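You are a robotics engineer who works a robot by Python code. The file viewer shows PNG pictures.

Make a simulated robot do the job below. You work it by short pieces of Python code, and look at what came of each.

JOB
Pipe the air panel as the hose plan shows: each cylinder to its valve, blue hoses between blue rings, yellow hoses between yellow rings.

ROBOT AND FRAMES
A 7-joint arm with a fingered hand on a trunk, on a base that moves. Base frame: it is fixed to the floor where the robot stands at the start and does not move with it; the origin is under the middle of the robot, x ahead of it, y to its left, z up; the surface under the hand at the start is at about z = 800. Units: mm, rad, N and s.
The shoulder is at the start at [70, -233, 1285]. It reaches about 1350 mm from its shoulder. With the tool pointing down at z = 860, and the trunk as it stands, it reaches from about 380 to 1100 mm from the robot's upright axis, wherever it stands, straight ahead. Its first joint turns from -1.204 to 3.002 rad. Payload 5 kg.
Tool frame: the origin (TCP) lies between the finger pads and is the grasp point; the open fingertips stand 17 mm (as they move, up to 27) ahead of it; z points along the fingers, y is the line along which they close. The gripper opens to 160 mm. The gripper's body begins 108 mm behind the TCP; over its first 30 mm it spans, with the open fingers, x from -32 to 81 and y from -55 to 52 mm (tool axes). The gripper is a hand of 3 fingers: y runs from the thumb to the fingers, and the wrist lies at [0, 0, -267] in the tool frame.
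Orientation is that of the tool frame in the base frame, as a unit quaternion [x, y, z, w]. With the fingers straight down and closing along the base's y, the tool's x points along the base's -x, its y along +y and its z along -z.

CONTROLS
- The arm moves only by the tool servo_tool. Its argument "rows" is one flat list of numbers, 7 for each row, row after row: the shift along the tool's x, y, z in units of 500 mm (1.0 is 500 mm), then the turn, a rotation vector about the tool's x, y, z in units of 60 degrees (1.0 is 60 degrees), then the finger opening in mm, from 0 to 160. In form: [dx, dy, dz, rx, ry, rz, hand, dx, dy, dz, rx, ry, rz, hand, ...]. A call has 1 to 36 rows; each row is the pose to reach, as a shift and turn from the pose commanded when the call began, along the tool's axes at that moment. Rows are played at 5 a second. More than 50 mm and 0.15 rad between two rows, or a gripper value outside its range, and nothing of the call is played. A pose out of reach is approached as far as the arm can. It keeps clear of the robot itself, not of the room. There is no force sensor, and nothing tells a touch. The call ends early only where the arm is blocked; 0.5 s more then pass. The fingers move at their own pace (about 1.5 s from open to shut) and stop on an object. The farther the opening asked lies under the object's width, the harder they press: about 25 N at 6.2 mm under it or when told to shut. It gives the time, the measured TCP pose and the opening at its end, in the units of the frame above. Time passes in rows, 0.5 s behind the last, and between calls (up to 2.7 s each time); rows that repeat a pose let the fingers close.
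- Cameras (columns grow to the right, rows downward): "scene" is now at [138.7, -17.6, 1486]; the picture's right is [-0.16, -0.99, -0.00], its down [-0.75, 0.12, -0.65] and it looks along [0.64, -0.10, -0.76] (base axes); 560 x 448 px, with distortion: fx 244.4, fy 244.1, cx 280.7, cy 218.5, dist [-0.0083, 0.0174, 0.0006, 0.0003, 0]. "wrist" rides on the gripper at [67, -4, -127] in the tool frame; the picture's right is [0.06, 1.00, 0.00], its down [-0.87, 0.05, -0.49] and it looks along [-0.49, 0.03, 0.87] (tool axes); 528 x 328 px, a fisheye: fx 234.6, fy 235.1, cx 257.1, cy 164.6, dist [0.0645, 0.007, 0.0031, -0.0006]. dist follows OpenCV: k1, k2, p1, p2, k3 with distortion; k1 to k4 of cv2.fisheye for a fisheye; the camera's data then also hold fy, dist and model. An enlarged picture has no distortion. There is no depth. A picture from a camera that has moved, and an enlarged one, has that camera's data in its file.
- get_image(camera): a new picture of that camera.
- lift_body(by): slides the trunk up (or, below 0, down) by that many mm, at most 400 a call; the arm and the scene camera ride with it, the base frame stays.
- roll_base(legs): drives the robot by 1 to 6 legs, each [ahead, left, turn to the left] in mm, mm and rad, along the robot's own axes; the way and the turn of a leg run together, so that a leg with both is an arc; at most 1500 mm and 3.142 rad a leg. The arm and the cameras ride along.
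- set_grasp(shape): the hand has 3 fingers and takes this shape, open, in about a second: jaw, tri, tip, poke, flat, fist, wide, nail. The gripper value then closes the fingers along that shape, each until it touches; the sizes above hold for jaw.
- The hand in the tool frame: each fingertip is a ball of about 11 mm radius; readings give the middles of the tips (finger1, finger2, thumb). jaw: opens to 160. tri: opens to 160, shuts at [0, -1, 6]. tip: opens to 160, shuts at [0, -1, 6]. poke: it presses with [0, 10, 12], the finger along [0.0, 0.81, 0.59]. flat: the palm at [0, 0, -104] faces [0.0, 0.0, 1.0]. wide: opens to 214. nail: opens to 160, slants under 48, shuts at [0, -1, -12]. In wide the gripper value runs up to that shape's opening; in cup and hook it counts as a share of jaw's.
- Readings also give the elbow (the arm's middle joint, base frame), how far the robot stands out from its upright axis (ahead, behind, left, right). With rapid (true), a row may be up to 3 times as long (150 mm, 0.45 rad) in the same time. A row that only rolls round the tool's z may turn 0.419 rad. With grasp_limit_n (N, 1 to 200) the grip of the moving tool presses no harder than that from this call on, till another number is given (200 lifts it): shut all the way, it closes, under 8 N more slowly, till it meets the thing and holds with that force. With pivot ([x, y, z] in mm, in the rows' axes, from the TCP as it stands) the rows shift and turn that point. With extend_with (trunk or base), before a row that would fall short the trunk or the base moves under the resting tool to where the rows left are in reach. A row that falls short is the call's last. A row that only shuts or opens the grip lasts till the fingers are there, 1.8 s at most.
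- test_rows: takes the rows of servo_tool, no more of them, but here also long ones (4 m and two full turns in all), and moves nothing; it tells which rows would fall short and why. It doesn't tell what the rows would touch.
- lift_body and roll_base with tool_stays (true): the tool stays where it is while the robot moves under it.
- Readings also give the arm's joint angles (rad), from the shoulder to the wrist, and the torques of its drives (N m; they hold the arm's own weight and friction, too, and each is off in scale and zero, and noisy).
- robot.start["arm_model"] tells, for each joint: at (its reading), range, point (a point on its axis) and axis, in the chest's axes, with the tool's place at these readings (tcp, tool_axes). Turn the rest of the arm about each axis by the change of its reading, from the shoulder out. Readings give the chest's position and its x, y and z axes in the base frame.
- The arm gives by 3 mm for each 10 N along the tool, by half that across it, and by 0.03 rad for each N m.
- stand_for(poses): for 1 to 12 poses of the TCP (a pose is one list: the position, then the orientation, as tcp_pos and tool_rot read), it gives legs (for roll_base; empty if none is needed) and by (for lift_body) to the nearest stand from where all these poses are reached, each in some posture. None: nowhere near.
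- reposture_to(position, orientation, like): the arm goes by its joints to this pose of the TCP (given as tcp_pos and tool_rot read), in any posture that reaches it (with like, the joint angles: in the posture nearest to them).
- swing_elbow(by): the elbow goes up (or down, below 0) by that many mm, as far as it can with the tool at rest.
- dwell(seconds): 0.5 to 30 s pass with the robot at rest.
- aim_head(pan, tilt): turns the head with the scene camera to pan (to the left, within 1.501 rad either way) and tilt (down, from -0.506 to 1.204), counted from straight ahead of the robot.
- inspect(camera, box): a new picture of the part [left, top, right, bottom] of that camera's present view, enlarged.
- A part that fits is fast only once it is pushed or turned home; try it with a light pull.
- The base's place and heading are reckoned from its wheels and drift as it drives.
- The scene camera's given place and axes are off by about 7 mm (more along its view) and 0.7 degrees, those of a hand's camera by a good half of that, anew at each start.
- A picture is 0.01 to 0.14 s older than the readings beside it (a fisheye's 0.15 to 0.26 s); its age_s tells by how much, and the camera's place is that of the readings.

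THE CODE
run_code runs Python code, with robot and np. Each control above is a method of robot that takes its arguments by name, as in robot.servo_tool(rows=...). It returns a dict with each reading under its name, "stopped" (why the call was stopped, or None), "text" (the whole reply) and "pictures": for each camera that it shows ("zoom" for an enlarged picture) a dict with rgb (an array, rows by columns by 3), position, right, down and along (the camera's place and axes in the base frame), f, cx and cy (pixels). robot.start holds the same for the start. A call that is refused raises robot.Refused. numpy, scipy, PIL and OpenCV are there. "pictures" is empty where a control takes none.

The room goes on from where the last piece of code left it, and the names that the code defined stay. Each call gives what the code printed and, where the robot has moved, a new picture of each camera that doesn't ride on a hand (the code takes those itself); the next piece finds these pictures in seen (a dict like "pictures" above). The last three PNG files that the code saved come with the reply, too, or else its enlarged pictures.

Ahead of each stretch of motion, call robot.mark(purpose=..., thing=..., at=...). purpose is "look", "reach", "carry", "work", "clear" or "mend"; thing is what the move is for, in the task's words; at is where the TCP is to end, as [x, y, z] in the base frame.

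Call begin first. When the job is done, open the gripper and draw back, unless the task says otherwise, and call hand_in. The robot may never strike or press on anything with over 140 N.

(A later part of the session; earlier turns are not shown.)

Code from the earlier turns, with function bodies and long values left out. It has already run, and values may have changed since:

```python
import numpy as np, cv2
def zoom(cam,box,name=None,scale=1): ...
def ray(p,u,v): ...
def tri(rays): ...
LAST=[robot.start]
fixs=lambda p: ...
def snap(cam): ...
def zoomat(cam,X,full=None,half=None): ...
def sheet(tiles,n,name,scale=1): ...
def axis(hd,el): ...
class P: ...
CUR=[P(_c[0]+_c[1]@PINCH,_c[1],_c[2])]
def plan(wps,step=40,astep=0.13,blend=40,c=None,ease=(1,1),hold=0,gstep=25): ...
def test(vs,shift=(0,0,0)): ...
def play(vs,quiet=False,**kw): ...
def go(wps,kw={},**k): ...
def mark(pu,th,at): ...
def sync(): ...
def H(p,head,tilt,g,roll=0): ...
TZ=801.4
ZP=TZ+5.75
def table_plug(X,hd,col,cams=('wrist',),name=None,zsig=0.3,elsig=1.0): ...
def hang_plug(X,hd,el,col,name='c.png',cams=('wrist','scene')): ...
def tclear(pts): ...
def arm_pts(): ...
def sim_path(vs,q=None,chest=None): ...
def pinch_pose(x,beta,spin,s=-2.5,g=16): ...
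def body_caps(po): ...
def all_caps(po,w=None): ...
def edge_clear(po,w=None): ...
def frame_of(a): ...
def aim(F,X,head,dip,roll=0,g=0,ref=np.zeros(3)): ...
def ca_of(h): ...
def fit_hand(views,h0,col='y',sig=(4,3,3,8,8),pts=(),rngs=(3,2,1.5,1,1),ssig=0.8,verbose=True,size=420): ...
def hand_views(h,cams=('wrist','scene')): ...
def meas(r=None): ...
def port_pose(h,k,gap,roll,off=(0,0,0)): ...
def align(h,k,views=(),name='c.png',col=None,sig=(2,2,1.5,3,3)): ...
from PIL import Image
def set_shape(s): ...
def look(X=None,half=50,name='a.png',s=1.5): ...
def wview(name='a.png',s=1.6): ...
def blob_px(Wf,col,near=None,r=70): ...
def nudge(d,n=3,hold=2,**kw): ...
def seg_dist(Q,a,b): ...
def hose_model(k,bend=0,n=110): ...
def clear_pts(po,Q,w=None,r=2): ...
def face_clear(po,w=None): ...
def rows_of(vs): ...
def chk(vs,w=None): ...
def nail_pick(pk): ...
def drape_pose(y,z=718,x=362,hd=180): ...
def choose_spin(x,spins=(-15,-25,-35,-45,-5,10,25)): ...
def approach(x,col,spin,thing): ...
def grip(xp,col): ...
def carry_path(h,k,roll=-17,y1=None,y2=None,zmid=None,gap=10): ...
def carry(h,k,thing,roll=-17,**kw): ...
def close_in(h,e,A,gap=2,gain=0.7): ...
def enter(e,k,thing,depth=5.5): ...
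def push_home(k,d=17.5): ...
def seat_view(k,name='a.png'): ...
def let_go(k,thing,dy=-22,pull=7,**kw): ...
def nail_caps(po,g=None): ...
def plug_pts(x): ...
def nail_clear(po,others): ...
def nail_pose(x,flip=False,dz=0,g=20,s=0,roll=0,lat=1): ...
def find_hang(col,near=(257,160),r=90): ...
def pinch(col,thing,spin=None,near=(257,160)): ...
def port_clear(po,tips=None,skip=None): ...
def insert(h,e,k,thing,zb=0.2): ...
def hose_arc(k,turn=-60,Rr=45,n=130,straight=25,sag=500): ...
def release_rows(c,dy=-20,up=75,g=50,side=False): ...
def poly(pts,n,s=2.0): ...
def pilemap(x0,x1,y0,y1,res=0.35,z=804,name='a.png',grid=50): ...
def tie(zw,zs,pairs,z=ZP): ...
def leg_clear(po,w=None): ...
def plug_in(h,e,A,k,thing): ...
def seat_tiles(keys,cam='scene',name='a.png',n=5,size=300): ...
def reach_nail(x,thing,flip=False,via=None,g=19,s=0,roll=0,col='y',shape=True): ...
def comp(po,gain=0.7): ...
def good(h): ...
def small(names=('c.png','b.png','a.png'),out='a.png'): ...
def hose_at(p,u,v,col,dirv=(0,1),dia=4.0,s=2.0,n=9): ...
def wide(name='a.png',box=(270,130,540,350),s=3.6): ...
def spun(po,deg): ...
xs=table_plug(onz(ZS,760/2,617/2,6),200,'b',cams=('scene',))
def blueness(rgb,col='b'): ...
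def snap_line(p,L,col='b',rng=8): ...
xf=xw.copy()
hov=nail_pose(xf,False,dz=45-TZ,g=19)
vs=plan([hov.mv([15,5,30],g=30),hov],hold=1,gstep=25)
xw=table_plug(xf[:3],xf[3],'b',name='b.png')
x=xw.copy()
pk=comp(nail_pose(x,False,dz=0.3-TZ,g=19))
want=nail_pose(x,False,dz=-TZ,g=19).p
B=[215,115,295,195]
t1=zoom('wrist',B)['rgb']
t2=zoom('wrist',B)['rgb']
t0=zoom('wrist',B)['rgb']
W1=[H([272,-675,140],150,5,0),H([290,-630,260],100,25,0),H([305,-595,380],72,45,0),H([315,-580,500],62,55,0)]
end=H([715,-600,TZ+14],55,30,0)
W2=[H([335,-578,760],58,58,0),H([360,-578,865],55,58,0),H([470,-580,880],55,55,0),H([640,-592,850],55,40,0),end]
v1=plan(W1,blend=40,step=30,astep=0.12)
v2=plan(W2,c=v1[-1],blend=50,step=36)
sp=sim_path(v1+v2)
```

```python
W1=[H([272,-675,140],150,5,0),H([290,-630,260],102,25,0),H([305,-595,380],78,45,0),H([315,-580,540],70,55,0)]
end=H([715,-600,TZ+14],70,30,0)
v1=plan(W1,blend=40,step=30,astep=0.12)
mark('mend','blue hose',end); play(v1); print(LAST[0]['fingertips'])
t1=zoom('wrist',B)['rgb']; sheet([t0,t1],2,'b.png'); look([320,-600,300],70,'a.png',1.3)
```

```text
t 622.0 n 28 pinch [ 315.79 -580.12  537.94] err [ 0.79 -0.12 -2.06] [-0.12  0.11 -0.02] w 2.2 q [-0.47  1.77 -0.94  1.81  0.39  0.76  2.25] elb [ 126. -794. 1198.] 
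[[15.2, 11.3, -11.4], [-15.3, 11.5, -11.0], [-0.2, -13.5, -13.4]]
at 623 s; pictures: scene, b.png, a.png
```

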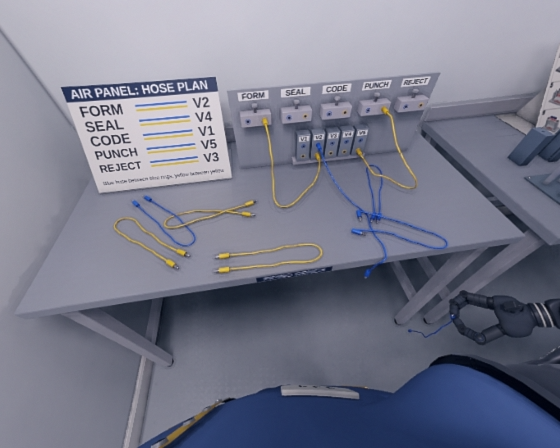

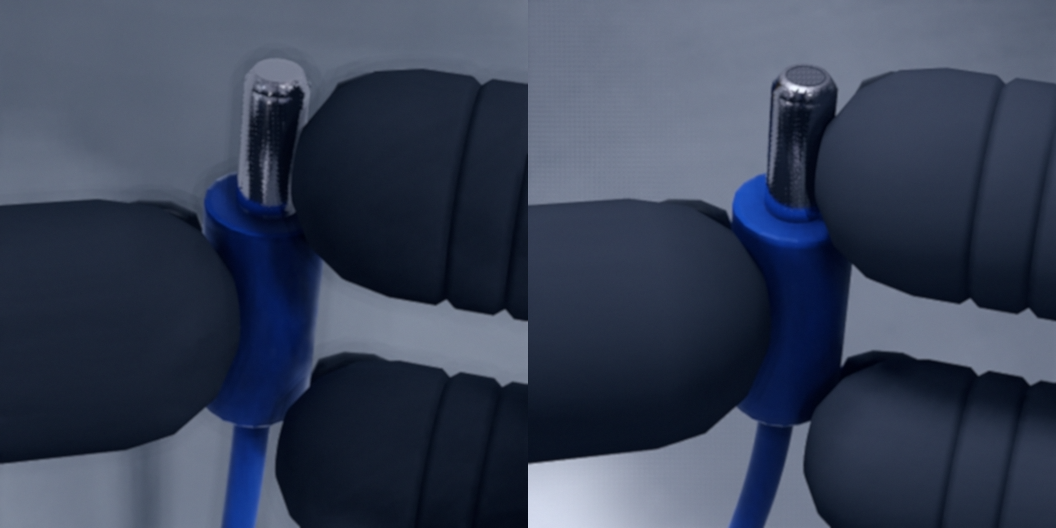

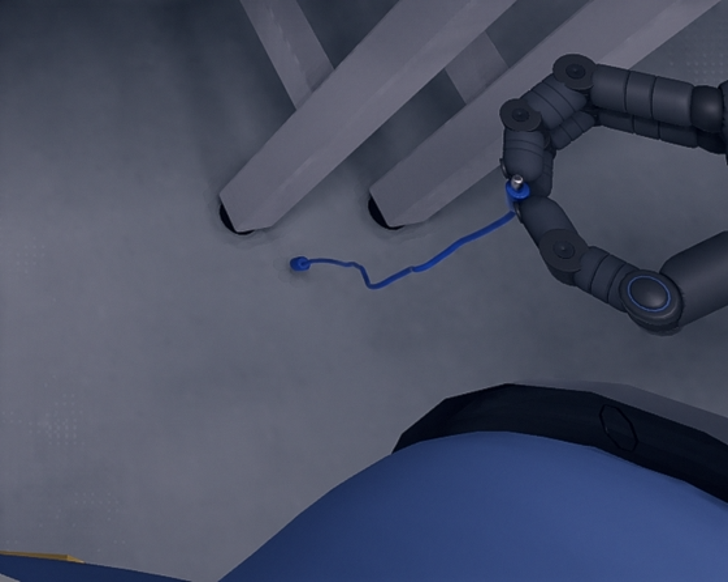

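```python
end=H([718,-602,TZ+10],70,30,0)
W2=[H([335,-578,760],68,58,0),H([360,-578,868],68,58,0),H([470,-580,882],68,55,0),H([640,-594,850],70,40,0),end.mv([-12,0,10]),end]
v2=plan(W2,blend=50,step=34)
if chk(v2,0):
    play(v2); print(LAST[0]['fingertips'])
t1=zoom('wrist',B)['rgb']; sheet([t1],1,'b.png'); look([520,-560,760],95,'a.png',1.5)
```

```text
n 23 face 27 edge -11 wrist 121 q [-0.65  2.35 -0.27  1.66  0.13  0.76  2.86] every row is in reach
t 630.8 n 23 pinch [ 717.09 -600.5   811.09] err [-0.91  1.5  -0.31] [-0.03 -0.09 -0.29] w 1.9 q [-0.58  2.24 -0.16  1.68 -0.14  0.74  2.72] elb [ 288. -681. 1403.] 
[[15.2, 11.3, -11.4], [-15.0, 11.5, -12.3], [-0.2, -13.5, -13.4]]
at 631 s; pictures: scene, b.png, a.png
```

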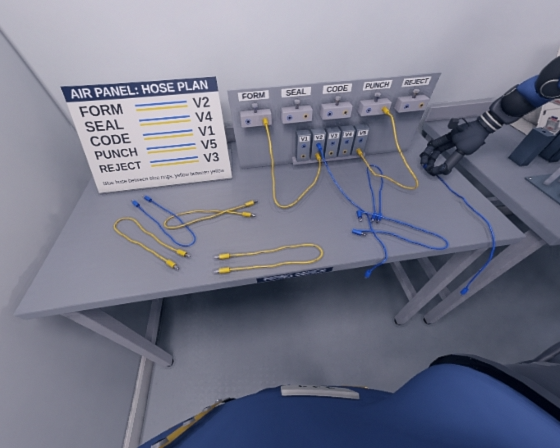

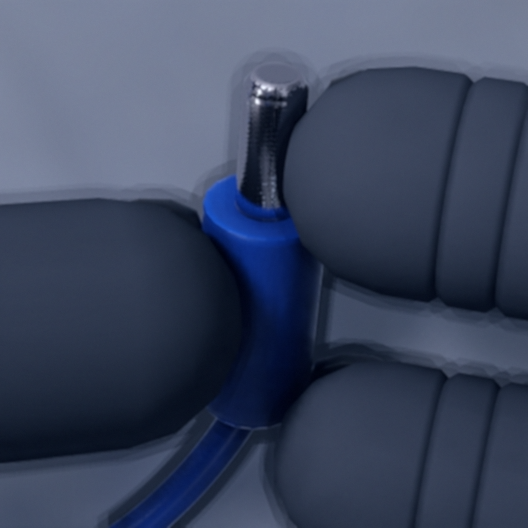

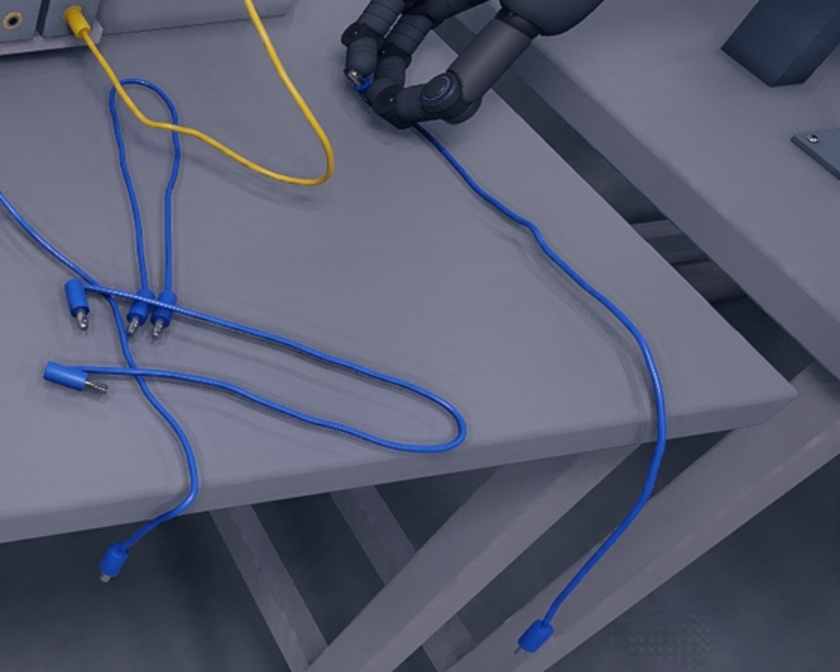

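```python
c=CUR[0]
mark('clear','blue hose',c.mv([-60,0,80]))
play([c.mv([0,0,0],g=12),c.mv([0,0,0],g=22),c.mv([0,-2,8],g=24),c.mv([-6,-5,26],g=24),c.mv([-22,-6,52],g=26),c.mv([-45,-4,72],g=30),c.mv([-60,0,80],g=34)],grasp_limit_n=18)
look([520,-560,760],95,'a.png',1.5)
```

```text
t 634.9 n 7 pinch [ 659.05 -601.06  891.  ] err [ 1.05  0.94 -0.4 ] [-0.13 -0.24 -0.34] w 33.1 q [-0.31  2.26 -0.32  1.81 -0.21  0.78  2.7 ] elb [ 212. -673. 1459.] 
at 635 s; pictures: scene, a.png
```

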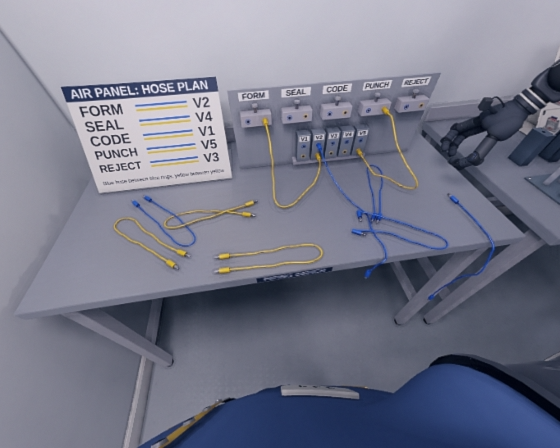

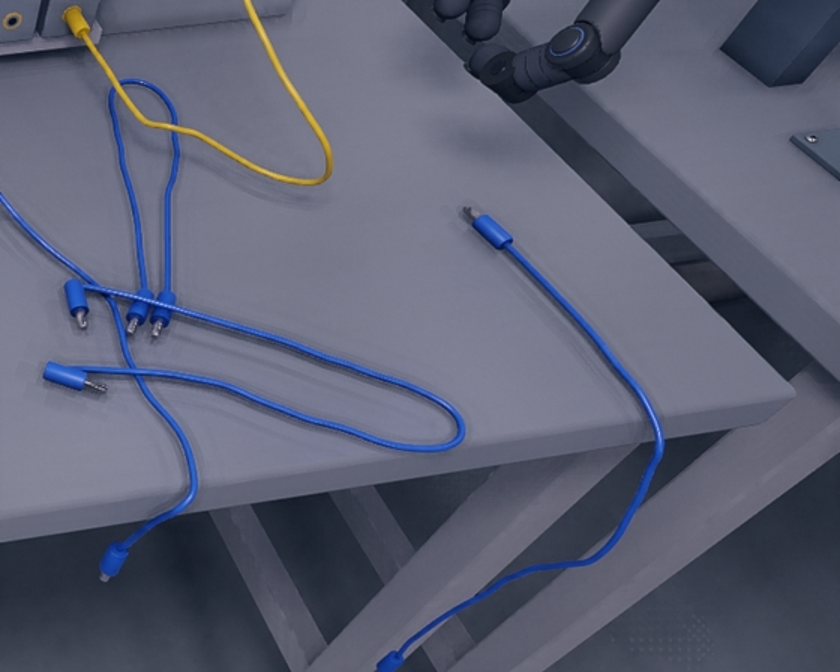

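```python
look([480,-560,700],95,'a.png',1.5)
S=fixs(snap('scene'))
try:
    xs=table_plug([590,-600,ZP],10,'b',cams=('scene',))
except Exception as e: print(e)
```

```text
plug [ 568.08 -610.42  807.56    6.3    -0.22] [29] 0.98
at 636 s; pictures: a.png
```

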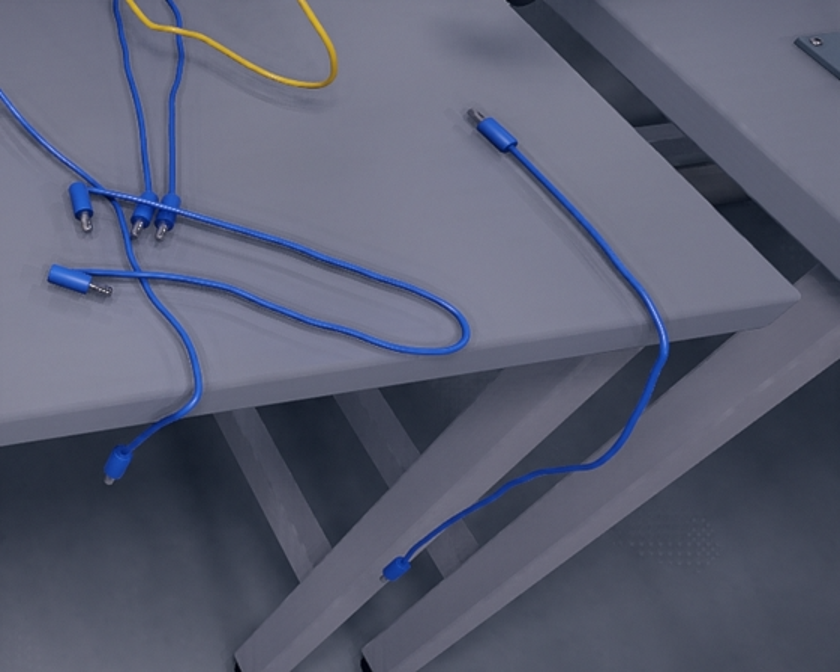

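```python
S=fixs(snap('scene')); u,v=blob_px(snap('scene'),'b',(433,296),12); print(u,v)
o,d=ray(S,u,v)
for xx in(350,370,390,410): print(o+d*(xx-o[0])/d[0])
X=o+d*(390-o[0])/d[0]
x0,_=hang_plug(X,175,-80,'b',cams=('scene',),name='a.png')
xe=np.r_[X,175,-85]
gp=pinch_pose(xe,35,-15,s=-5,g=70); pre=gp.mv(-gp.R[:,2]*70)
c=CUR[0]
vs=plan([H([480,-625,915],100,15,100),H([300,-640,880],140,0,80),H([255,-615,690],170,-25,70),pre],c=P(c.p,c.R,160),blend=60,step=44,hold=1)
print(pre.p,gp.p,gp.R[:,2]); chk(vs); sp=sim_path(vs)
for q,pts in sp[::5]+[sp[-1]]: print(np.round(q,2),np.round(pts[3]),np.round(pts[4]),np.round(pts[5]))
print(test(vs+[gp]))
```

```text
432 297
[ 350.   -485.97  647.24]
[ 370.   -528.72  584.23]
[ 390.   -571.47  521.21]
[ 410.   -614.23  458.2 ]
tri [ 388.91 -569.28  519.38] 0 plug [ 405.91 -605.56  464.96  132.    -93.6 ] [53] 0.17 sd [1.66 3.55 5.26 5.35 0.76]
[ 360.53 -584.84  594.74] [ 394.19 -573.99  534.33] [ 0.48  0.16 -0.86]
n 22 face 44 edge 68 wrist 134 q [-0.06  1.93 -1.21  2.27  0.25 -0.22  0.34] every row is in reach
[-0.32  2.29 -0.34  1.81 -0.2   0.8   2.65] [ 214. -668. 1464.] [ 545. -712. 1200.] [ 603. -726. 1128.]
[-0.12  2.46 -0.56  2.08 -0.45  0.71  1.95] [ 147. -606. 1552.] [ 445. -657. 1252.] [ 478. -689. 1169.]
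[ 0.14  2.48 -0.81  2.37 -0.56  0.32  1.25] [  33. -602. 1562.] [ 303. -618. 1233.] [ 318. -642. 1143.]
[-0.07  2.28 -1.32  2.5   0.24 -0.34  0.35] [ 100. -687. 1471.] [ 141. -623. 1052.] [ 170. -598.  966.]
[-0.06  1.93 -1.21  2.27  0.25 -0.22  0.34] [  90. -774. 1300.] [ 190. -661.  902.] [ 232. -626.  825.]
[-0.06  1.93 -1.21  2.27  0.25 -0.22  0.34] [  90. -774. 1300.] [ 190. -661.  902.] [ 232. -626.  825.]
every row is in reach
at 636 s; pictures: scene, a.png
```

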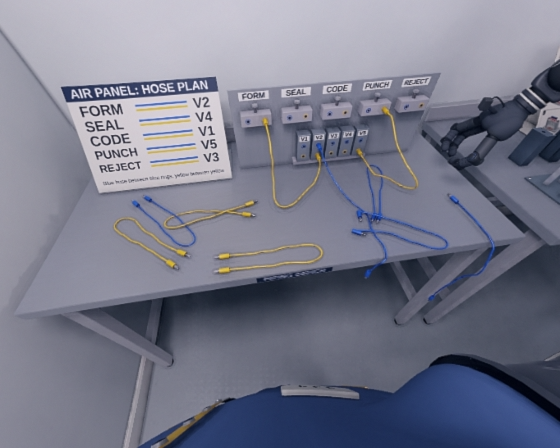

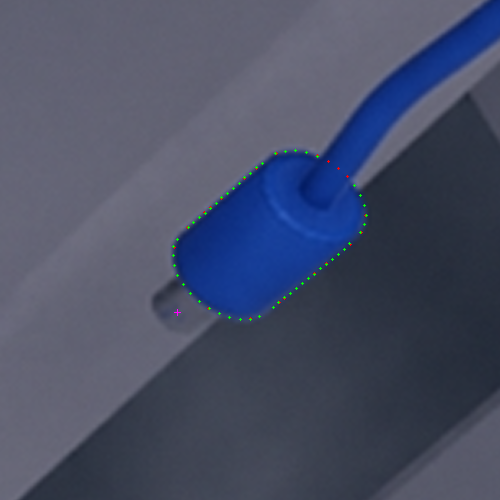

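```python
ZS=fixs(zoomat('scene',[400,-610,600],half=55))
xe=np.r_[x0[:3],175,-87]
gp=pinch_pose(xe,35,-15,s=-5,g=60); pre=gp.mv(-gp.R[:,2]*30+np.array([-62,0,0]))
c=CUR[0]
vs=plan([H([480,-625,915],100,15,100),H([305,-645,880],140,0,80),H([270,-630,680],170,-22,70),pre],c=P(c.p,c.R,160),blend=60,step=44,hold=1)
if chk(vs):
    mark('reach','blue hose plug',gp); set_shape('jaw'); play(vs,grasp_limit_n=18)
wview('a.png',1.6); Image.fromarray(ZS['rgb']).resize((1120,896),Image.BICUBIC).save('b.png')
```

```text
n 23 face 44 edge 63 wrist 169 q [-0.2   1.78 -1.22  2.11  0.41 -0.19  0.23] every row is in reach
t 642.0 n 23 pinch [ 331.9  -614.11  503.01] err [-0.42 -1.5  -0.6 ] [ 0.01 -0.04 -0.08] w 60.7 q [ 0.59  1.78 -1.86  2.12  0.22 -0.18  0.16] elb [  14. -787. 1200.]
at 642 s; pictures: scene, a.png, b.png
```

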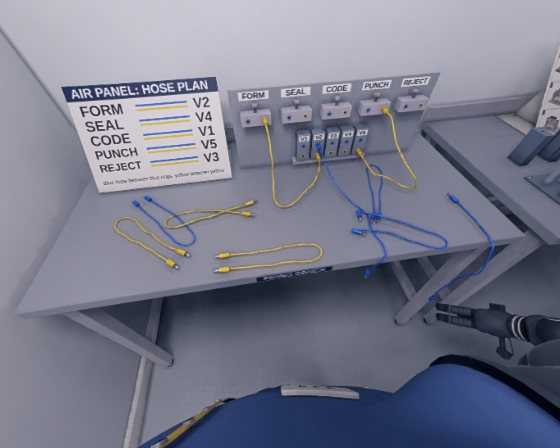

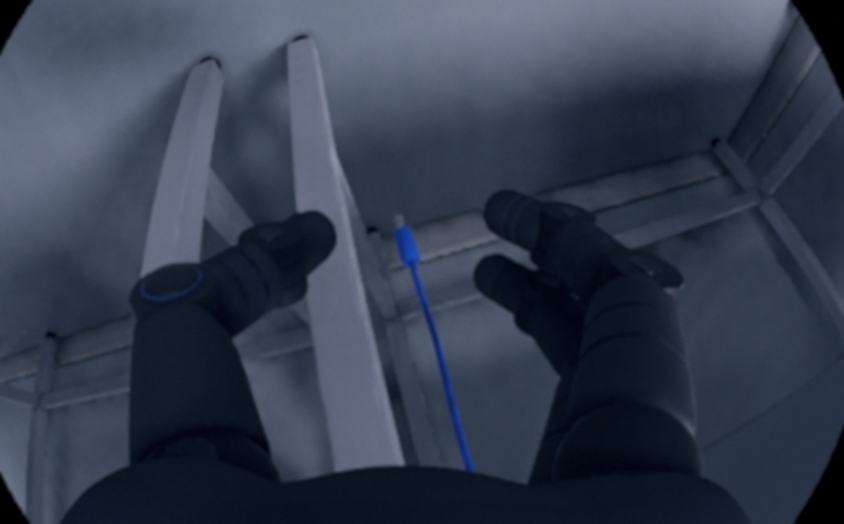

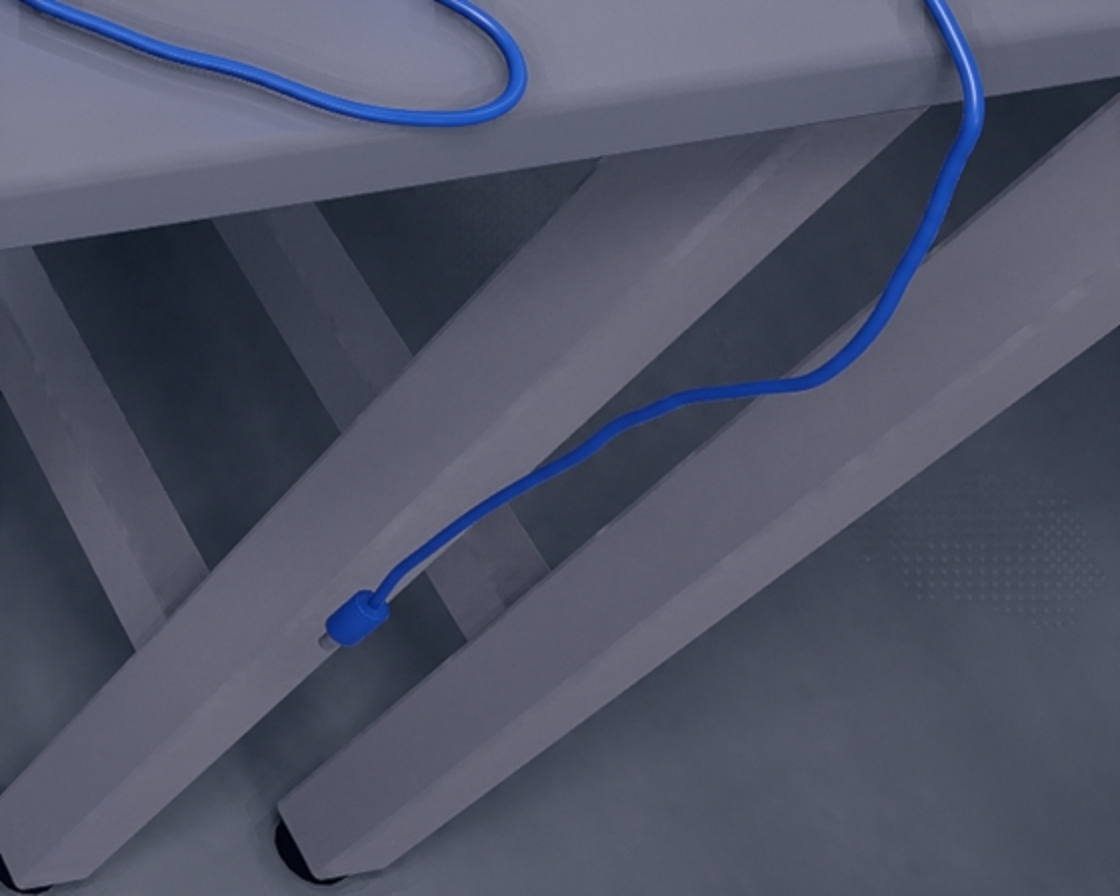

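```python
x=find_hang('b',(254,154),40)
Lh=[(380,600),(420,555),(500,497),(620,422),(700,393),(815,378),(870,325),(930,225),(975,120),(935,5)]
def ony(p,u,v,y):
    o,d=ray(p,u,v); return o+d*(y-o[1])/d[1]
HZ=np.array([ony(ZS,u,v,x[1]-1) for u,v in poly(Lh,40)]); print(np.round(HZ[::3]))
def seg_clear(po,pts,w=None,body=True):
    best=1e9
    for a,b,r in (body_caps(po) if body else all_caps(po,w)):
        t=np.clip((pts-a)@(b-a)/max(1e-9,(b-a)@(b-a)),0,1); best=min(best,(np.linalg.norm(pts-(a+t[:,None]*(b-a)),axis=1)-r).min())
    return best
for sp in(-15,-30,-45):
    g=pinch_pose(x,35,sp,s=-5,g=20); print(sp,seg_clear(g,HZ),leg_clear(g,30),edge_clear(g))
```

```text
plug [ 405.46 -613.36  454.38  182.07  -95.17] [ 0.09  0.   -1.  ] [53] 0.93 sd [0.63 0.02 0.4  1.65 0.8 ]
tri [ 407.81 -613.55  453.68] [0.4 0.4] plug [ 407.77 -613.31  453.12  184.76  -91.2 ] [53, 53] 1.34 sd [0.04 0.02 0.05 8.19 0.29]
[[ 408. -614.  468.]
 [ 410. -614.  508.]
 [ 408. -614.  546.]
 [ 404. -614.  582.]
 [ 401. -614.  615.]
 [ 395. -614.  645.]
 [ 384. -614.  671.]
 [ 375. -614.  695.]
 [ 376. -614.  720.]
 [ 381. -614.  743.]
 [ 387. -614.  765.]
 [ 395. -614.  786.]
 [ 406. -614.  800.]
 [ 424. -614.  805.]]
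-15 40.654086677151156 13.500885867508943 155.6397508391135
-30 40.23343810061597 7.549647124460803 144.68209166648472
-45 39.45493102864998 0.08924324882332257 128.48299701741516
at 642 s; pictures: b.png
```

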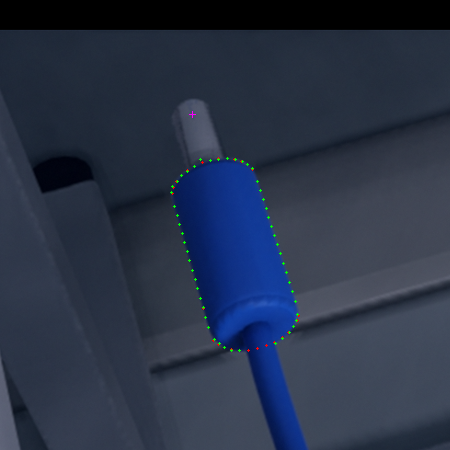

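```python
h=pinch('b','blue hose plug',spin=-15,near=(254,154)); print(h); print(good(h))
```

```text
plug [ 405.47 -613.36  454.38  181.88  -95.2 ] [ 0.09  0.   -1.  ] [53] 0.96 sd [0.63 0.02 0.4  1.64 0.8 ]
tri [ 407.82 -613.55  453.68] [0.4 0.4] plug [ 407.77 -613.31  453.12  184.64  -91.18] [53, 53] 1.35 sd [0.04 0.02 0.05 8.34 0.29]
n 10 face 367 edge 150 wrist 118 q [ 0.62  1.65 -1.86  2.    0.32 -0.18  0.17] every row is in reach
t 644.2 n 10 pinch [ 408.44 -616.79  466.03] err [-0.33 -1.   -1.33] [ 0.06  0.09 -0.19] w 19.7 q [ 0.6   1.65 -1.85  2.01  0.34 -0.18  0.16] elb [  58. -794. 1135.] 
beta 33.1 skew 0.4 centre from pinch (ahead,left,up) [ 3.84 -1.59 -1.82] n [53] rms 1.07 sd [0.42 0.03 0.23 1.53 0.86]
t 646.0 n 4 pinch [ 409.32 -614.87  468.13] err [-0.54 -0.9  -0.41] [ 0.1  -0.08 -0.19] w 5.2 q [ 0.6   1.65 -1.85  2.01  0.34 -0.19  0.16] elb [  58. -794. 1135.] 
h [ 2.47 -2.58 -1.04 35.6  10.53 -0.   -0.  ] sd [1.   0.35 1.87 3.9  0.94] n [29] rms 0.31 tip [ 19.8  -10.11  29.  ]
[ 2.47 -2.58 -1.04 35.6  10.53]
True
at 646 s; pictures: scene, b.png, a.png
```

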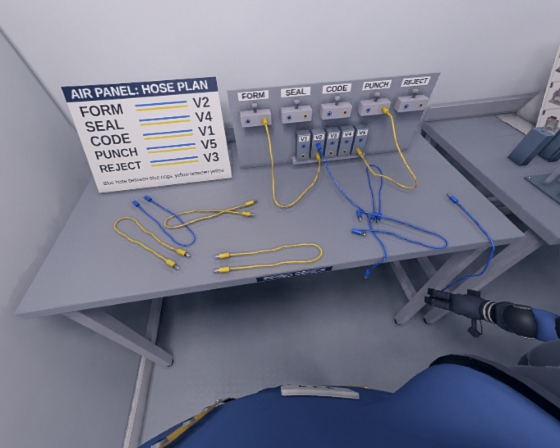

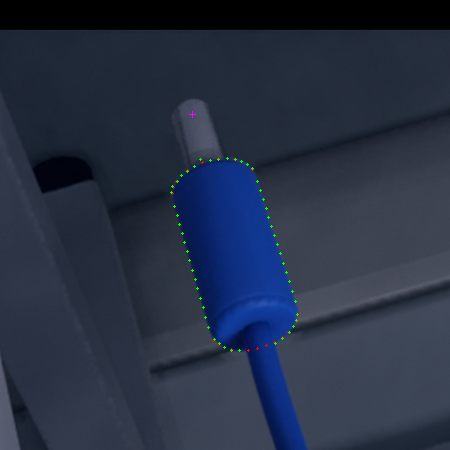

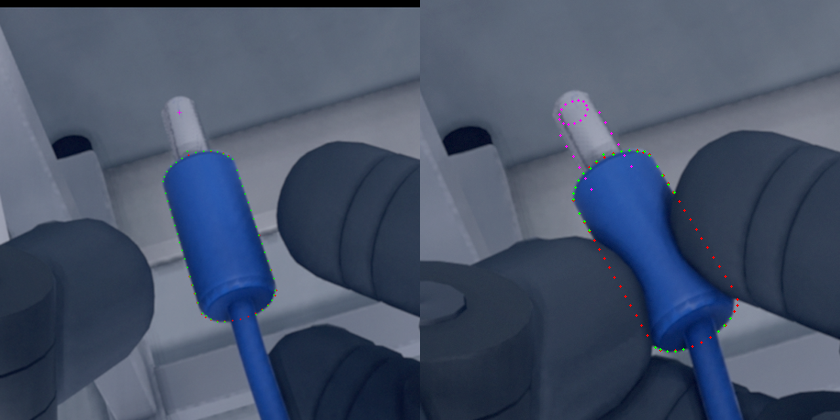

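```python
ZL=fixs(zoomat('scene',[700,-470,870],half=47))
c=CUR[0]; a=c.mv([-110,28,14])
print('edge',min(edge_clear(a.mv([0,0,dz]),5) for dz in range(0,420,20)))
mark('carry','blue hose plug to V5',a.mv([0,0,400]))
go([c.mv([-50,10,2]),a],step=25)
r=robot.lift_body(by=400); LAST[0]=r; print(r['gripper_width'],r['tcp_pos'],r['trunk travel left (down, up)'],r['stopped']); sync()
ZH=fixs(zoomat('scene',[700,-470,870],half=40))
sheet([cv2.resize(ZL['rgb'],(840,672),interpolation=cv2.INTER_CUBIC),cv2.resize(ZH['rgb'],(840,672),interpolation=cv2.INTER_CUBIC)],2,'b.png')
h,t=fit_hand(hand_views(h,('wrist',)),h,'b')
look([480,-560,780],80,'a.png',1.5)
```

```text
edge 86.97569810741614
t 650.9 n 7 pinch [ 299.53 -587.16  482.23] err [-0.33 -1.19 -0.31] [ 0.05  0.   -0.26] w 3.6 q [ 0.55  1.7  -2.04  2.12  0.57 -0.19  0.02] elb [  34. -796. 1160.] 
3.3 [299.3, -587.2, 880.6] [-925.0, 15.0] None
h [ 2.65 -2.93 -1.64 34.82 11.06 -0.    0.  ] sd [0.98 0.36 1.8  3.41 0.75] n [27] rms 0.26 tip [19.21 -9.65 29.65]
at 657 s; pictures: scene, b.png, a.png
```

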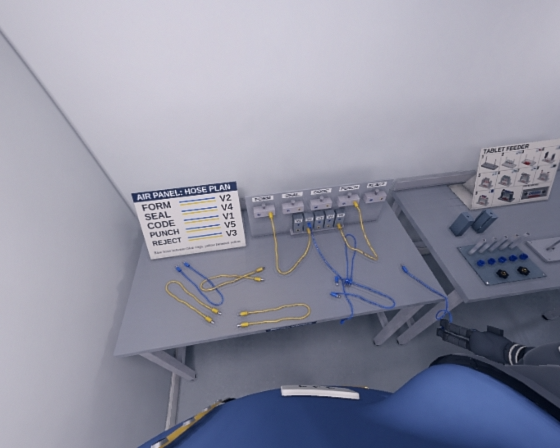

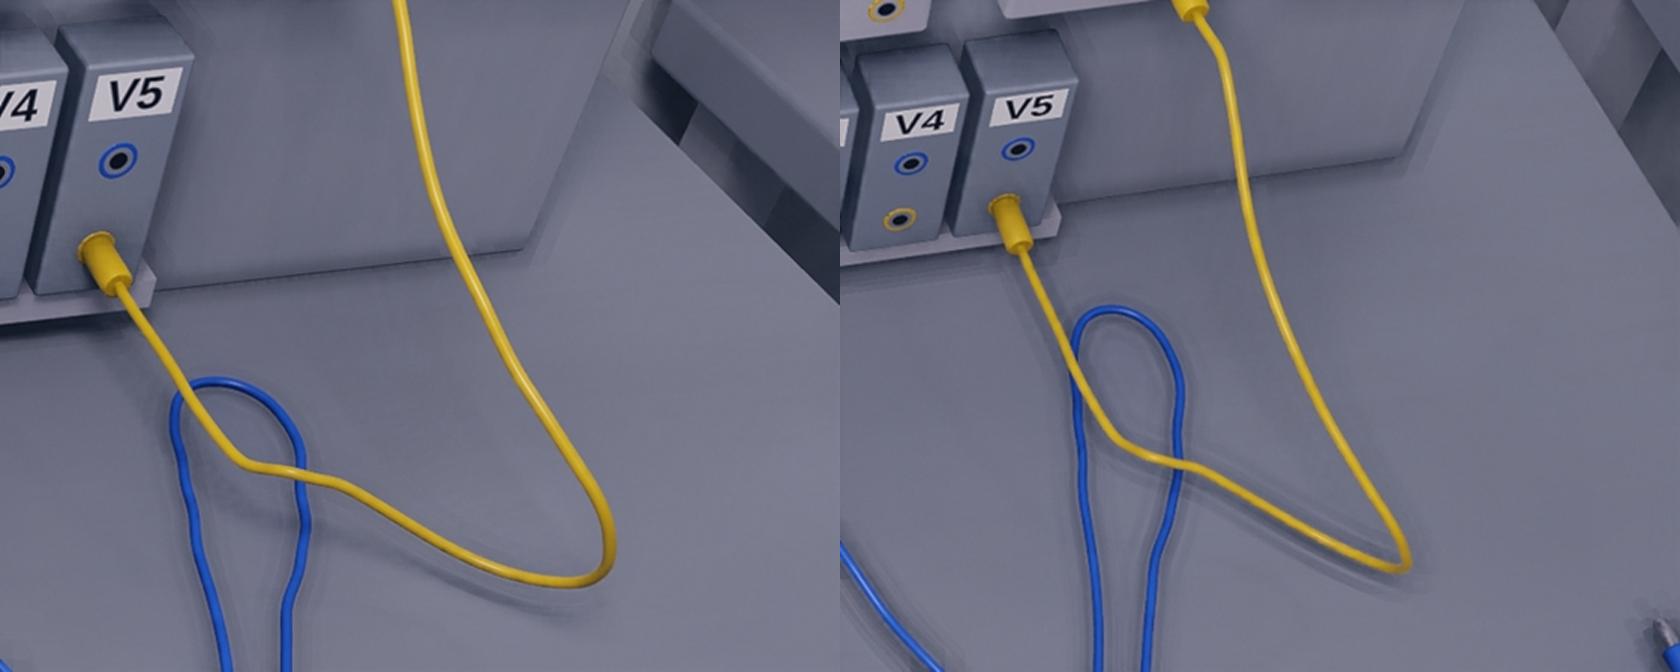

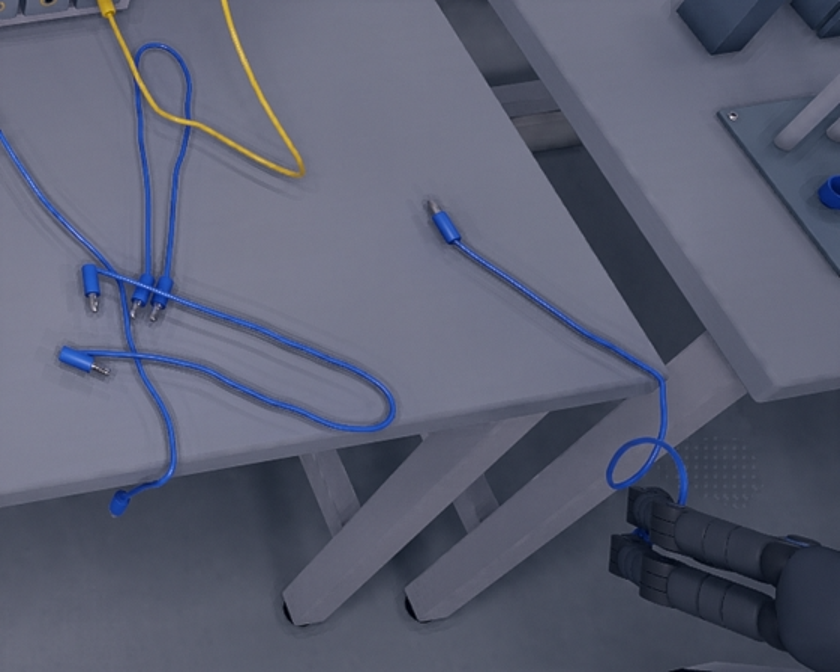

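```python
L_low=[(403,2),(415,100),(437,200),(475,290),(520,380),(570,455),(605,520),(608,560),(580,583),(500,570),(420,532),(345,487),(290,470),(245,462),(190,388),(125,292)]
L_hi=[(1200,18),(1225,60),(1237,140),(1252,235),(1282,330),(1320,405),(1370,490),(1405,550),(1400,569),(1350,550),(1280,514),(1200,470),(1150,455),(1115,435),(1075,360),(1023,255)]
Lh_=snap_line(ZH,poly([(u-840,v) for u,v in L_hi],400,1.5),'y',5); Ll_=snap_line(ZL,poly(L_low,36,1.5),'y',5)
def hose3m(p1,L1,p2,L2,zmin=800):
    """monotone match"""
    R2=[ray(p2,*q) for q in L2]; C=np.zeros((len(L1),len(L2))); X=np.zeros((len(L1),len(L2),3))
    for i,q in enumerate(L1):
        r1=ray(p1,*q)
        for j,r2 in enumerate(R2):
            x,e=tri([r1,r2]); X[i,j]=x; C[i,j]=e[0]+0.2*max(0,zmin-x[2])+0.2*max(0,x[0]-805)+3*max(0,abs(i/len(L1)-j/len(L2))-0.2)*10
    j=C.argmin(1); return np.c_[X[np.arange(len(L1)),j],C.min(1),j]
print(np.round(hose3m(ZL,Ll_,ZH,Lh_),1))
sheet([ZH['rgb']],1,'a.png')
```

```text
[[ 743.5 -445.4  975.1    0.    32. ]
 [ 735.3 -445.9  967.5    0.    42. ]
 [ 727.3 -446.2  959.6    0.    52. ]
 [ 719.4 -446.8  951.7    0.1   62. ]
 [ 709.3 -446.6  945.1    0.1   73. ]
 [ 701.4 -448.1  937.4    0.1   83. ]
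 [ 693.5 -450.2  929.6    0.1   93. ]
 [ 680.7 -450.1  925.6    0.1  105. ]
 [ 670.2 -451.8  920.5    0.1  116. ]
 [ 662.2 -455.3  913.5    0.1  126. ]
 [ 652.2 -457.7  908.     0.1  137. ]
 [ 644.4 -461.6  901.     0.   147. ]
 [ 634.6 -464.7  895.9    0.2  158. ]
 [ 626.2 -468.9  890.3    0.1  168. ]
 [ 616.7 -472.7  885.4    0.1  179. ]
 [ 608.5 -477.2  879.6    0.2  189. ]
 [ 575.7 -456.8  896.9    0.   224. ]
 [ 589.1 -479.2  867.6    0.1  212. ]
 [ 603.  -493.1  841.4    0.   212. ]
 [ 611.7 -491.3  830.1    0.2  224. ]
 [ 621.8 -486.8  824.1    0.2  232. ]
 [ 630.1 -479.1  822.9    0.1  241. ]
 [ 637.9 -470.8  823.8    0.1  252. ]
 [ 644.5 -462.   826.7    0.   263. ]
 [ 650.9 -452.4  830.9    0.2  274. ]
 [ 656.4 -442.5  836.     0.1  284. ]
 [ 661.8 -432.3  840.7    0.1  294. ]
 [ 665.3 -420.2  844.1    0.2  305. ]
 [ 671.5 -410.7  844.     0.2  315. ]
 [ 683.8 -405.2  838.1    0.2  326. ]
 [ 696.9 -402.2  837.7    0.1  337. ]
 [ 711.  -399.5  840.2    0.1  349. ]
 [ 725.1 -396.3  845.3    0.1  361. ]
 [ 742.2 -395.8  848.5    0.   374. ]
 [ 757.  -394.2  850.8    0.   386. ]
 [ 774.8 -393.6  848.     0.1  398. ]]
at 657 s; pictures: a.png
```

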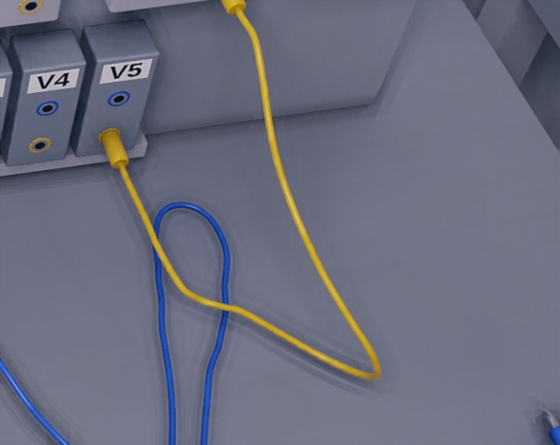

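```python
HY=hose3m(ZL,Ll_,ZH,Lh_)[:,:3]; HY[16]=[601,-483,870]; HY[17]=[598,-489,856]
HY=np.vstack([[781,-442,987],[762,-444,984],HY]); HY=np.array([np.interp(np.linspace(0,len(HY)-1,150),np.arange(len(HY)),HY[:,k]) for k in range(3)]).T
names=['f1a','f1b','f1c','f1d','f1e','f2a','f2b','f2c','f2d','f2e','tha','thb','thc','thd','the','palm','wr','bump','cam']
def caps_clear(po,pts,w=4,n=3):
    out=[]
    for nm,(a,b,r) in zip(names,all_caps(po,w)):
        t=np.clip((pts-a)@(b-a)/max(1e-9,(b-a)@(b-a)),0,1); d=np.linalg.norm(pts-(a+t[:,None]*(b-a)),axis=1)-r-2; i=d.argmin(); out.append((round(d[i],1),nm,np.round(pts[i]).tolist()))
    return sorted(out)[:n]
for roll in(-35,-25,-17,-8,0,10):
    po=port_pose(h,'V5b',-14,roll); print(roll,caps_clear(po,HY),round(face_clear(po,4),1))
po=port_pose(h,'V5b',-14,-17)
for nm,(a,b,r) in zip(names,all_caps(po,4)): print(nm,np.round(a),np.round(b),r)
sheet([ZH['rgb']],1,'a.png')
```

```text
-35 [(np.float64(7.6), 'f2a', [775.0, -394.0, 848.0]), (np.float64(12.5), 'f2d', [753.0, -395.0, 850.0]), (np.float64(17.0), 'f2b', [757.0, -394.0, 851.0])] 0.0
-25 [(np.float64(5.8), 'f2a', [775.0, -394.0, 848.0]), (np.float64(8.5), 'f2d', [753.0, -395.0, 850.0]), (np.float64(13.5), 'f2b', [757.0, -394.0, 851.0])] 0.0
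-17 [(np.float64(5.3), 'f2a', [775.0, -394.0, 848.0]), (np.float64(5.5), 'f2d', [753.0, -395.0, 850.0]), (np.float64(10.7), 'f2b', [757.0, -394.0, 851.0])] 0.0
-8 [(np.float64(2.5), 'f2d', [753.0, -395.0, 850.0]), (np.float64(5.4), 'f2a', [770.0, -394.0, 849.0]), (np.float64(7.8), 'f2b', [757.0, -394.0, 851.0])] 0.0
0 [(np.float64(0.6), 'f2d', [753.0, -395.0, 850.0]), (np.float64(4.9), 'f2a', [762.0, -394.0, 850.0]), (np.float64(5.6), 'f2b', [757.0, -394.0, 851.0])] 0.0
10 [(np.float64(-0.3), 'f2d', [753.0, -395.0, 850.0]), (np.float64(3.5), 'f2b', [757.0, -394.0, 851.0]), (np.float64(3.7), 'f2a', [757.0, -394.0, 851.0])] 0.0
f1a [ 789. -404.  892.] [ 766. -417.  897.] 10.8
f1b [ 766. -417.  897.] [ 726. -423.  913.] 11.5
f1c [ 726. -423.  913.] [ 692. -385.  944.] 12.8
f1d [ 764. -415.  892.] [ 769. -419.  902.] 11.5
f1e [ 724. -421.  908.] [ 728. -425.  918.] 14
f2a [ 777. -394.  866.] [ 754. -407.  871.] 10.8
f2b [ 754. -407.  871.] [ 714. -412.  888.] 11.5
f2c [ 714. -412.  888.] [ 681. -375.  918.] 12.8
f2d [ 752. -405.  866.] [ 757. -409.  876.] 11.5
f2e [ 712. -410.  882.] [ 717. -414.  893.] 14
tha [ 794. -376.  883.] [ 782. -360.  895.] 11.6
thb [ 782. -360.  895.] [ 765. -324.  918.] 12.299999999999999
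thc [ 765. -324.  918.] [ 715. -321.  942.] 13.6
thd [ 780. -358.  890.] [ 784. -362.  900.] 11.5
the [ 762. -322.  913.] [ 767. -326.  923.] 14
palm [ 684. -324.  955.] [ 666. -361.  948.] 34
wr [ 663. -339.  959.] [ 598. -313.  999.] 32
bump [ 663. -331.  915.] [ 639. -322.  930.] 11
cam [ 690. -353.  982.] [ 708. -367. 1011.] 14
at 657 s; pictures: a.png
```

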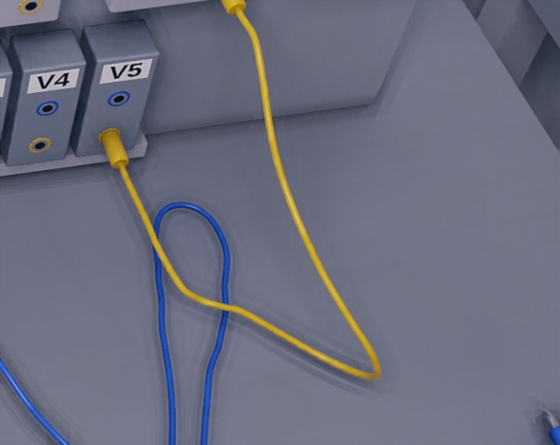

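```python
k='V5b'; thing='blue hose plug to V5'; roll=-17
F1=frame_of(ca_of(h)[1])
W=[aim(F1,[345,-545,900],145,55,-15),aim(F1,[470,-440,925],95,25,-15),aim(F1,[610,-380,920],45,10,roll),port_pose(h,k,50,roll,(0,6,8)),port_pose(h,k,10,roll)]
vs=plan(W,blend=50,astep=0.14,hold=2); end=vs[-1]
print([caps_clear(v,HY,n=1)[0][0] for v in vs])
print('after:',test(vs[::2]+[end.mv([32,0,0])]+release_rows(end.mv([25,0,0])))[:200])
if chk(vs,5):
    mark('carry',thing,end); play(vs); print('wrist clearance %.0f'%tclear(arm_pts()))
    h,e,A=align(h,k,name='a.png')
    look([560,-500,820],80,'b.png',1.5)
```

```text
[np.float64(280.9), np.float64(272.7), np.float64(262.6), np.float64(253.0), np.float64(243.8), np.float64(235.1), np.float64(226.8), np.float64(216.3), np.float64(202.1), np.float64(185.8), np.float64(169.8), np.float64(154.5), np.float64(140.1), np.float64(126.7), np.float64(114.0), np.float64(100.6), np.float64(86.8), np.float64(74.0), np.float64(62.6), np.float64(53.9), np.float64(48.7), np.float64(45.3), np.float64(39.2), np.float64(30.3), np.float64(24.0), np.float64(20.0), np.float64(18.9), np.float64(14.5), np.float64(7.2), np.float64(2.9), np.float64(2.9), np.float64(2.9)]
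after: every row is in reach
n 32 face 24 edge 52 wrist 146 q [ 0.62  0.92 -1.54  1.83  0.86 -1.1   2.81] every row is in reach
t 664.5 n 32 pinch [ 758.4  -383.59  884.28] err [-1.11  2.72  0.55] [-0.07  0.07  0.11] w 2.7 q [ 0.58  0.91 -1.5   1.84  0.91 -1.08  2.74] elb [ 273. -652. 1224.] 
wrist clearance 142
h [ 2.9  -3.15 -2.45 35.73 12.22 -0.   -0.  ] sd [0.65 0.29 1.14 2.27 0.91] n [28] rms 0.54 tip [18.9  -9.81 30.01]
rings ['V5b', 'V4b', 'V3b', 'CODEy'] hand shift [ 1.08 -1.77 -0.52] turn [-0.04 -0.04 -0.1 ] rms 0.50
tip - hole [-9.79  1.1  -0.4 ] axis [1.   0.02 0.01]
at 665 s; pictures: scene, a.png, b.png
```

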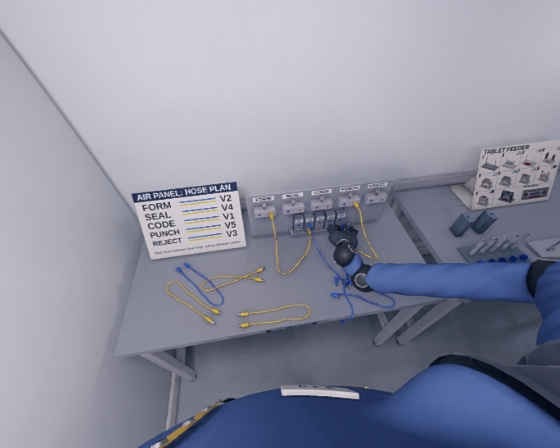

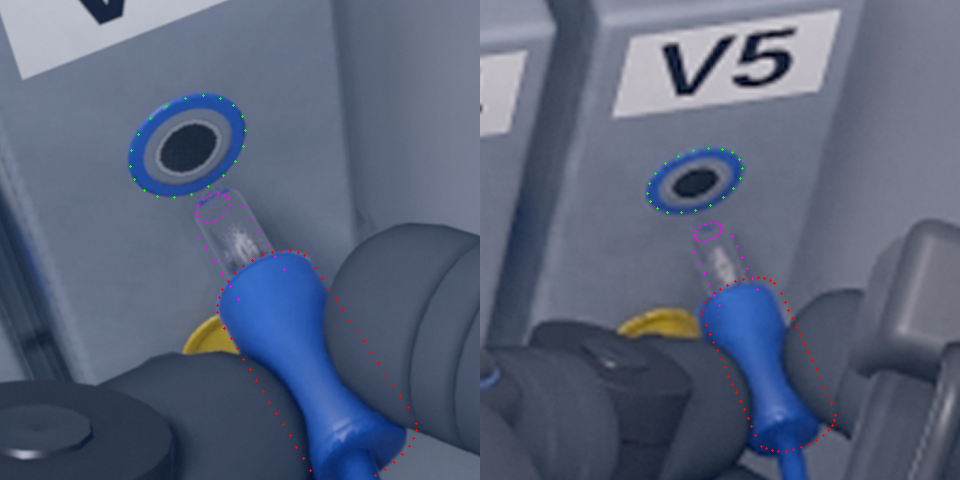

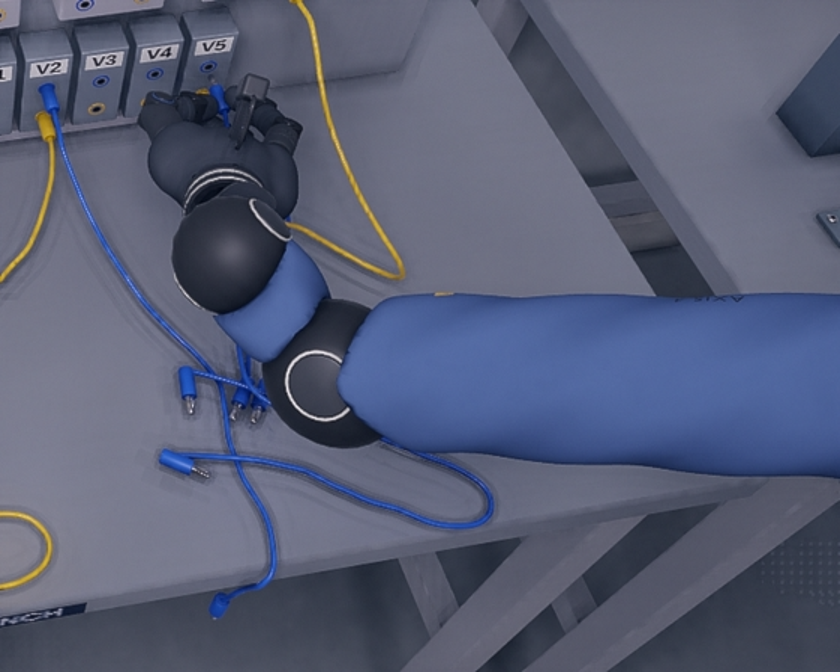

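```python
h,e,ok=plug_in(h,e,A,k,thing); print(ok); small()
```

```text
h [ 3.07 -3.01 -2.92 36.65 11.65 -0.   -0.  ] sd [0.58 0.29 1.07 2.29 1.02] n [27] rms 0.33 tip [19.08 -9.79 30.24]
rings ['V5b', 'V4b', 'V3b', 'CODEy'] hand shift [ 0.6   0.93 -0.79] turn [0.07 0.01 0.11] rms 0.42
tip - hole [-1.83  1.    0.03] axis [1.   0.01 0.03]
entered: moved [7.18 0.35 1.17] of 7.3
h [ 3.11 -2.76 -3.34 36.14 12.19 -0.   -0.  ] sd [0.53 0.26 1.04 2.18 0.96] n [29] rms 0.51 tip [18.35 -9.94 30.61]
rings ['V4b', 'CODEy'] hand shift [-1.   -0.65 -1.68] turn [-0.01  0.04 -0.01] rms 0.51
tip - hole [ 3.84  0.01 -0.57] axis [1.   0.01 0.01]
pushed: moved [11.76  0.97  0.84] lag 5.9 w 3.0
True
at 669 s; pictures: scene, a.png
```

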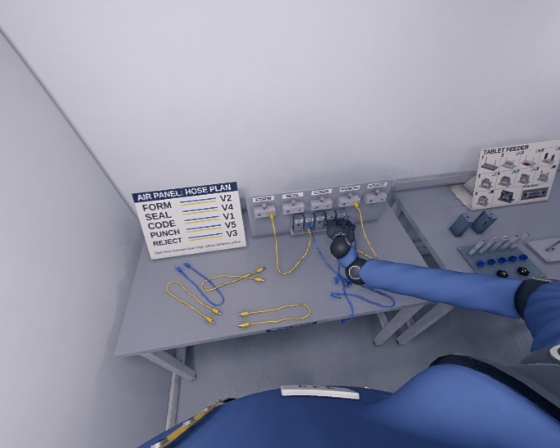

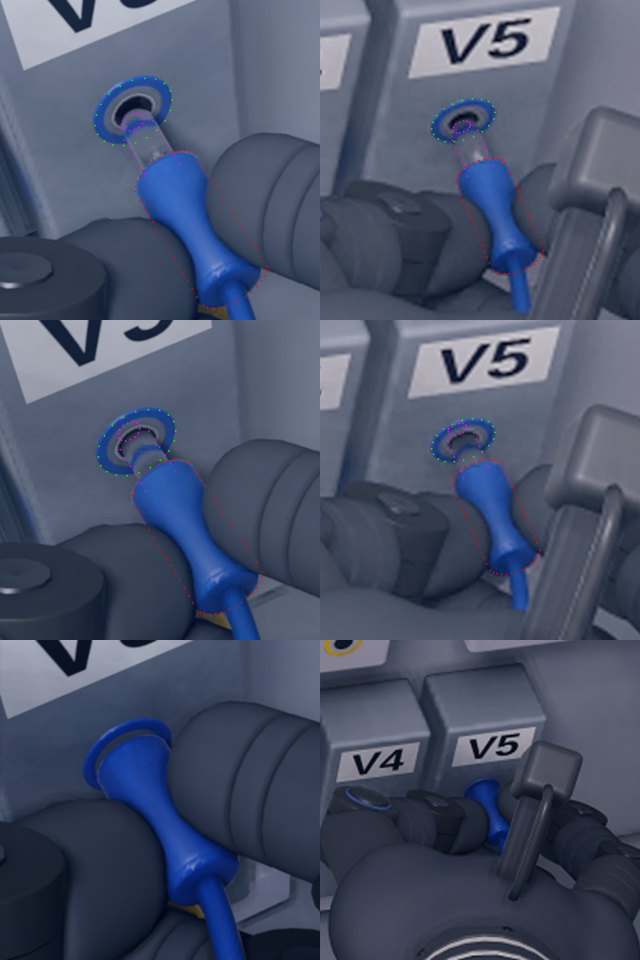

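```python
c=CUR[0].mv([-7,0,0])
for dy,g in((-22,50),(-12,44),(-5,40),(0,40)):
    print(dy,g,[(caps_clear(v,HY,w=v.g,n=1)[0][:2]) for v in release_rows(c,dy,g=g)])
wview('a.png',1.8)
```

```text
-22 50 [(np.float64(5.9), 'f2a'), (np.float64(5.2), 'f2a'), (np.float64(9.0), 'f2a'), (np.float64(-9.0), 'f1e'), (np.float64(-6.2), 'f1b'), (np.float64(-12.7), 'f2b'), (np.float64(-12.2), 'f2a')]
-12 44 [(np.float64(5.9), 'f2a'), (np.float64(5.2), 'f2a'), (np.float64(8.4), 'f2a'), (np.float64(-4.4), 'f1e'), (np.float64(-10.3), 'f1b'), (np.float64(-10.9), 'f1a'), (np.float64(-5.2), 'f1a')]
-5 40 [(np.float64(5.9), 'f2a'), (np.float64(5.2), 'f2a'), (np.float64(8.0), 'f2a'), (np.float64(-1.0), 'f1e'), (np.float64(-3.3), 'f1b'), (np.float64(-4.7), 'f1d'), (np.float64(1.9), 'f1a')]
0 40 [(np.float64(5.9), 'f2a'), (np.float64(5.2), 'f2a'), (np.float64(7.7), 'f2a'), (np.float64(0.9), 'f1e'), (np.float64(0.9), 'f1b'), (np.float64(-1.2), 'f1d'), (np.float64(6.2), 'f1a')]
at 669 s; pictures: a.png
```

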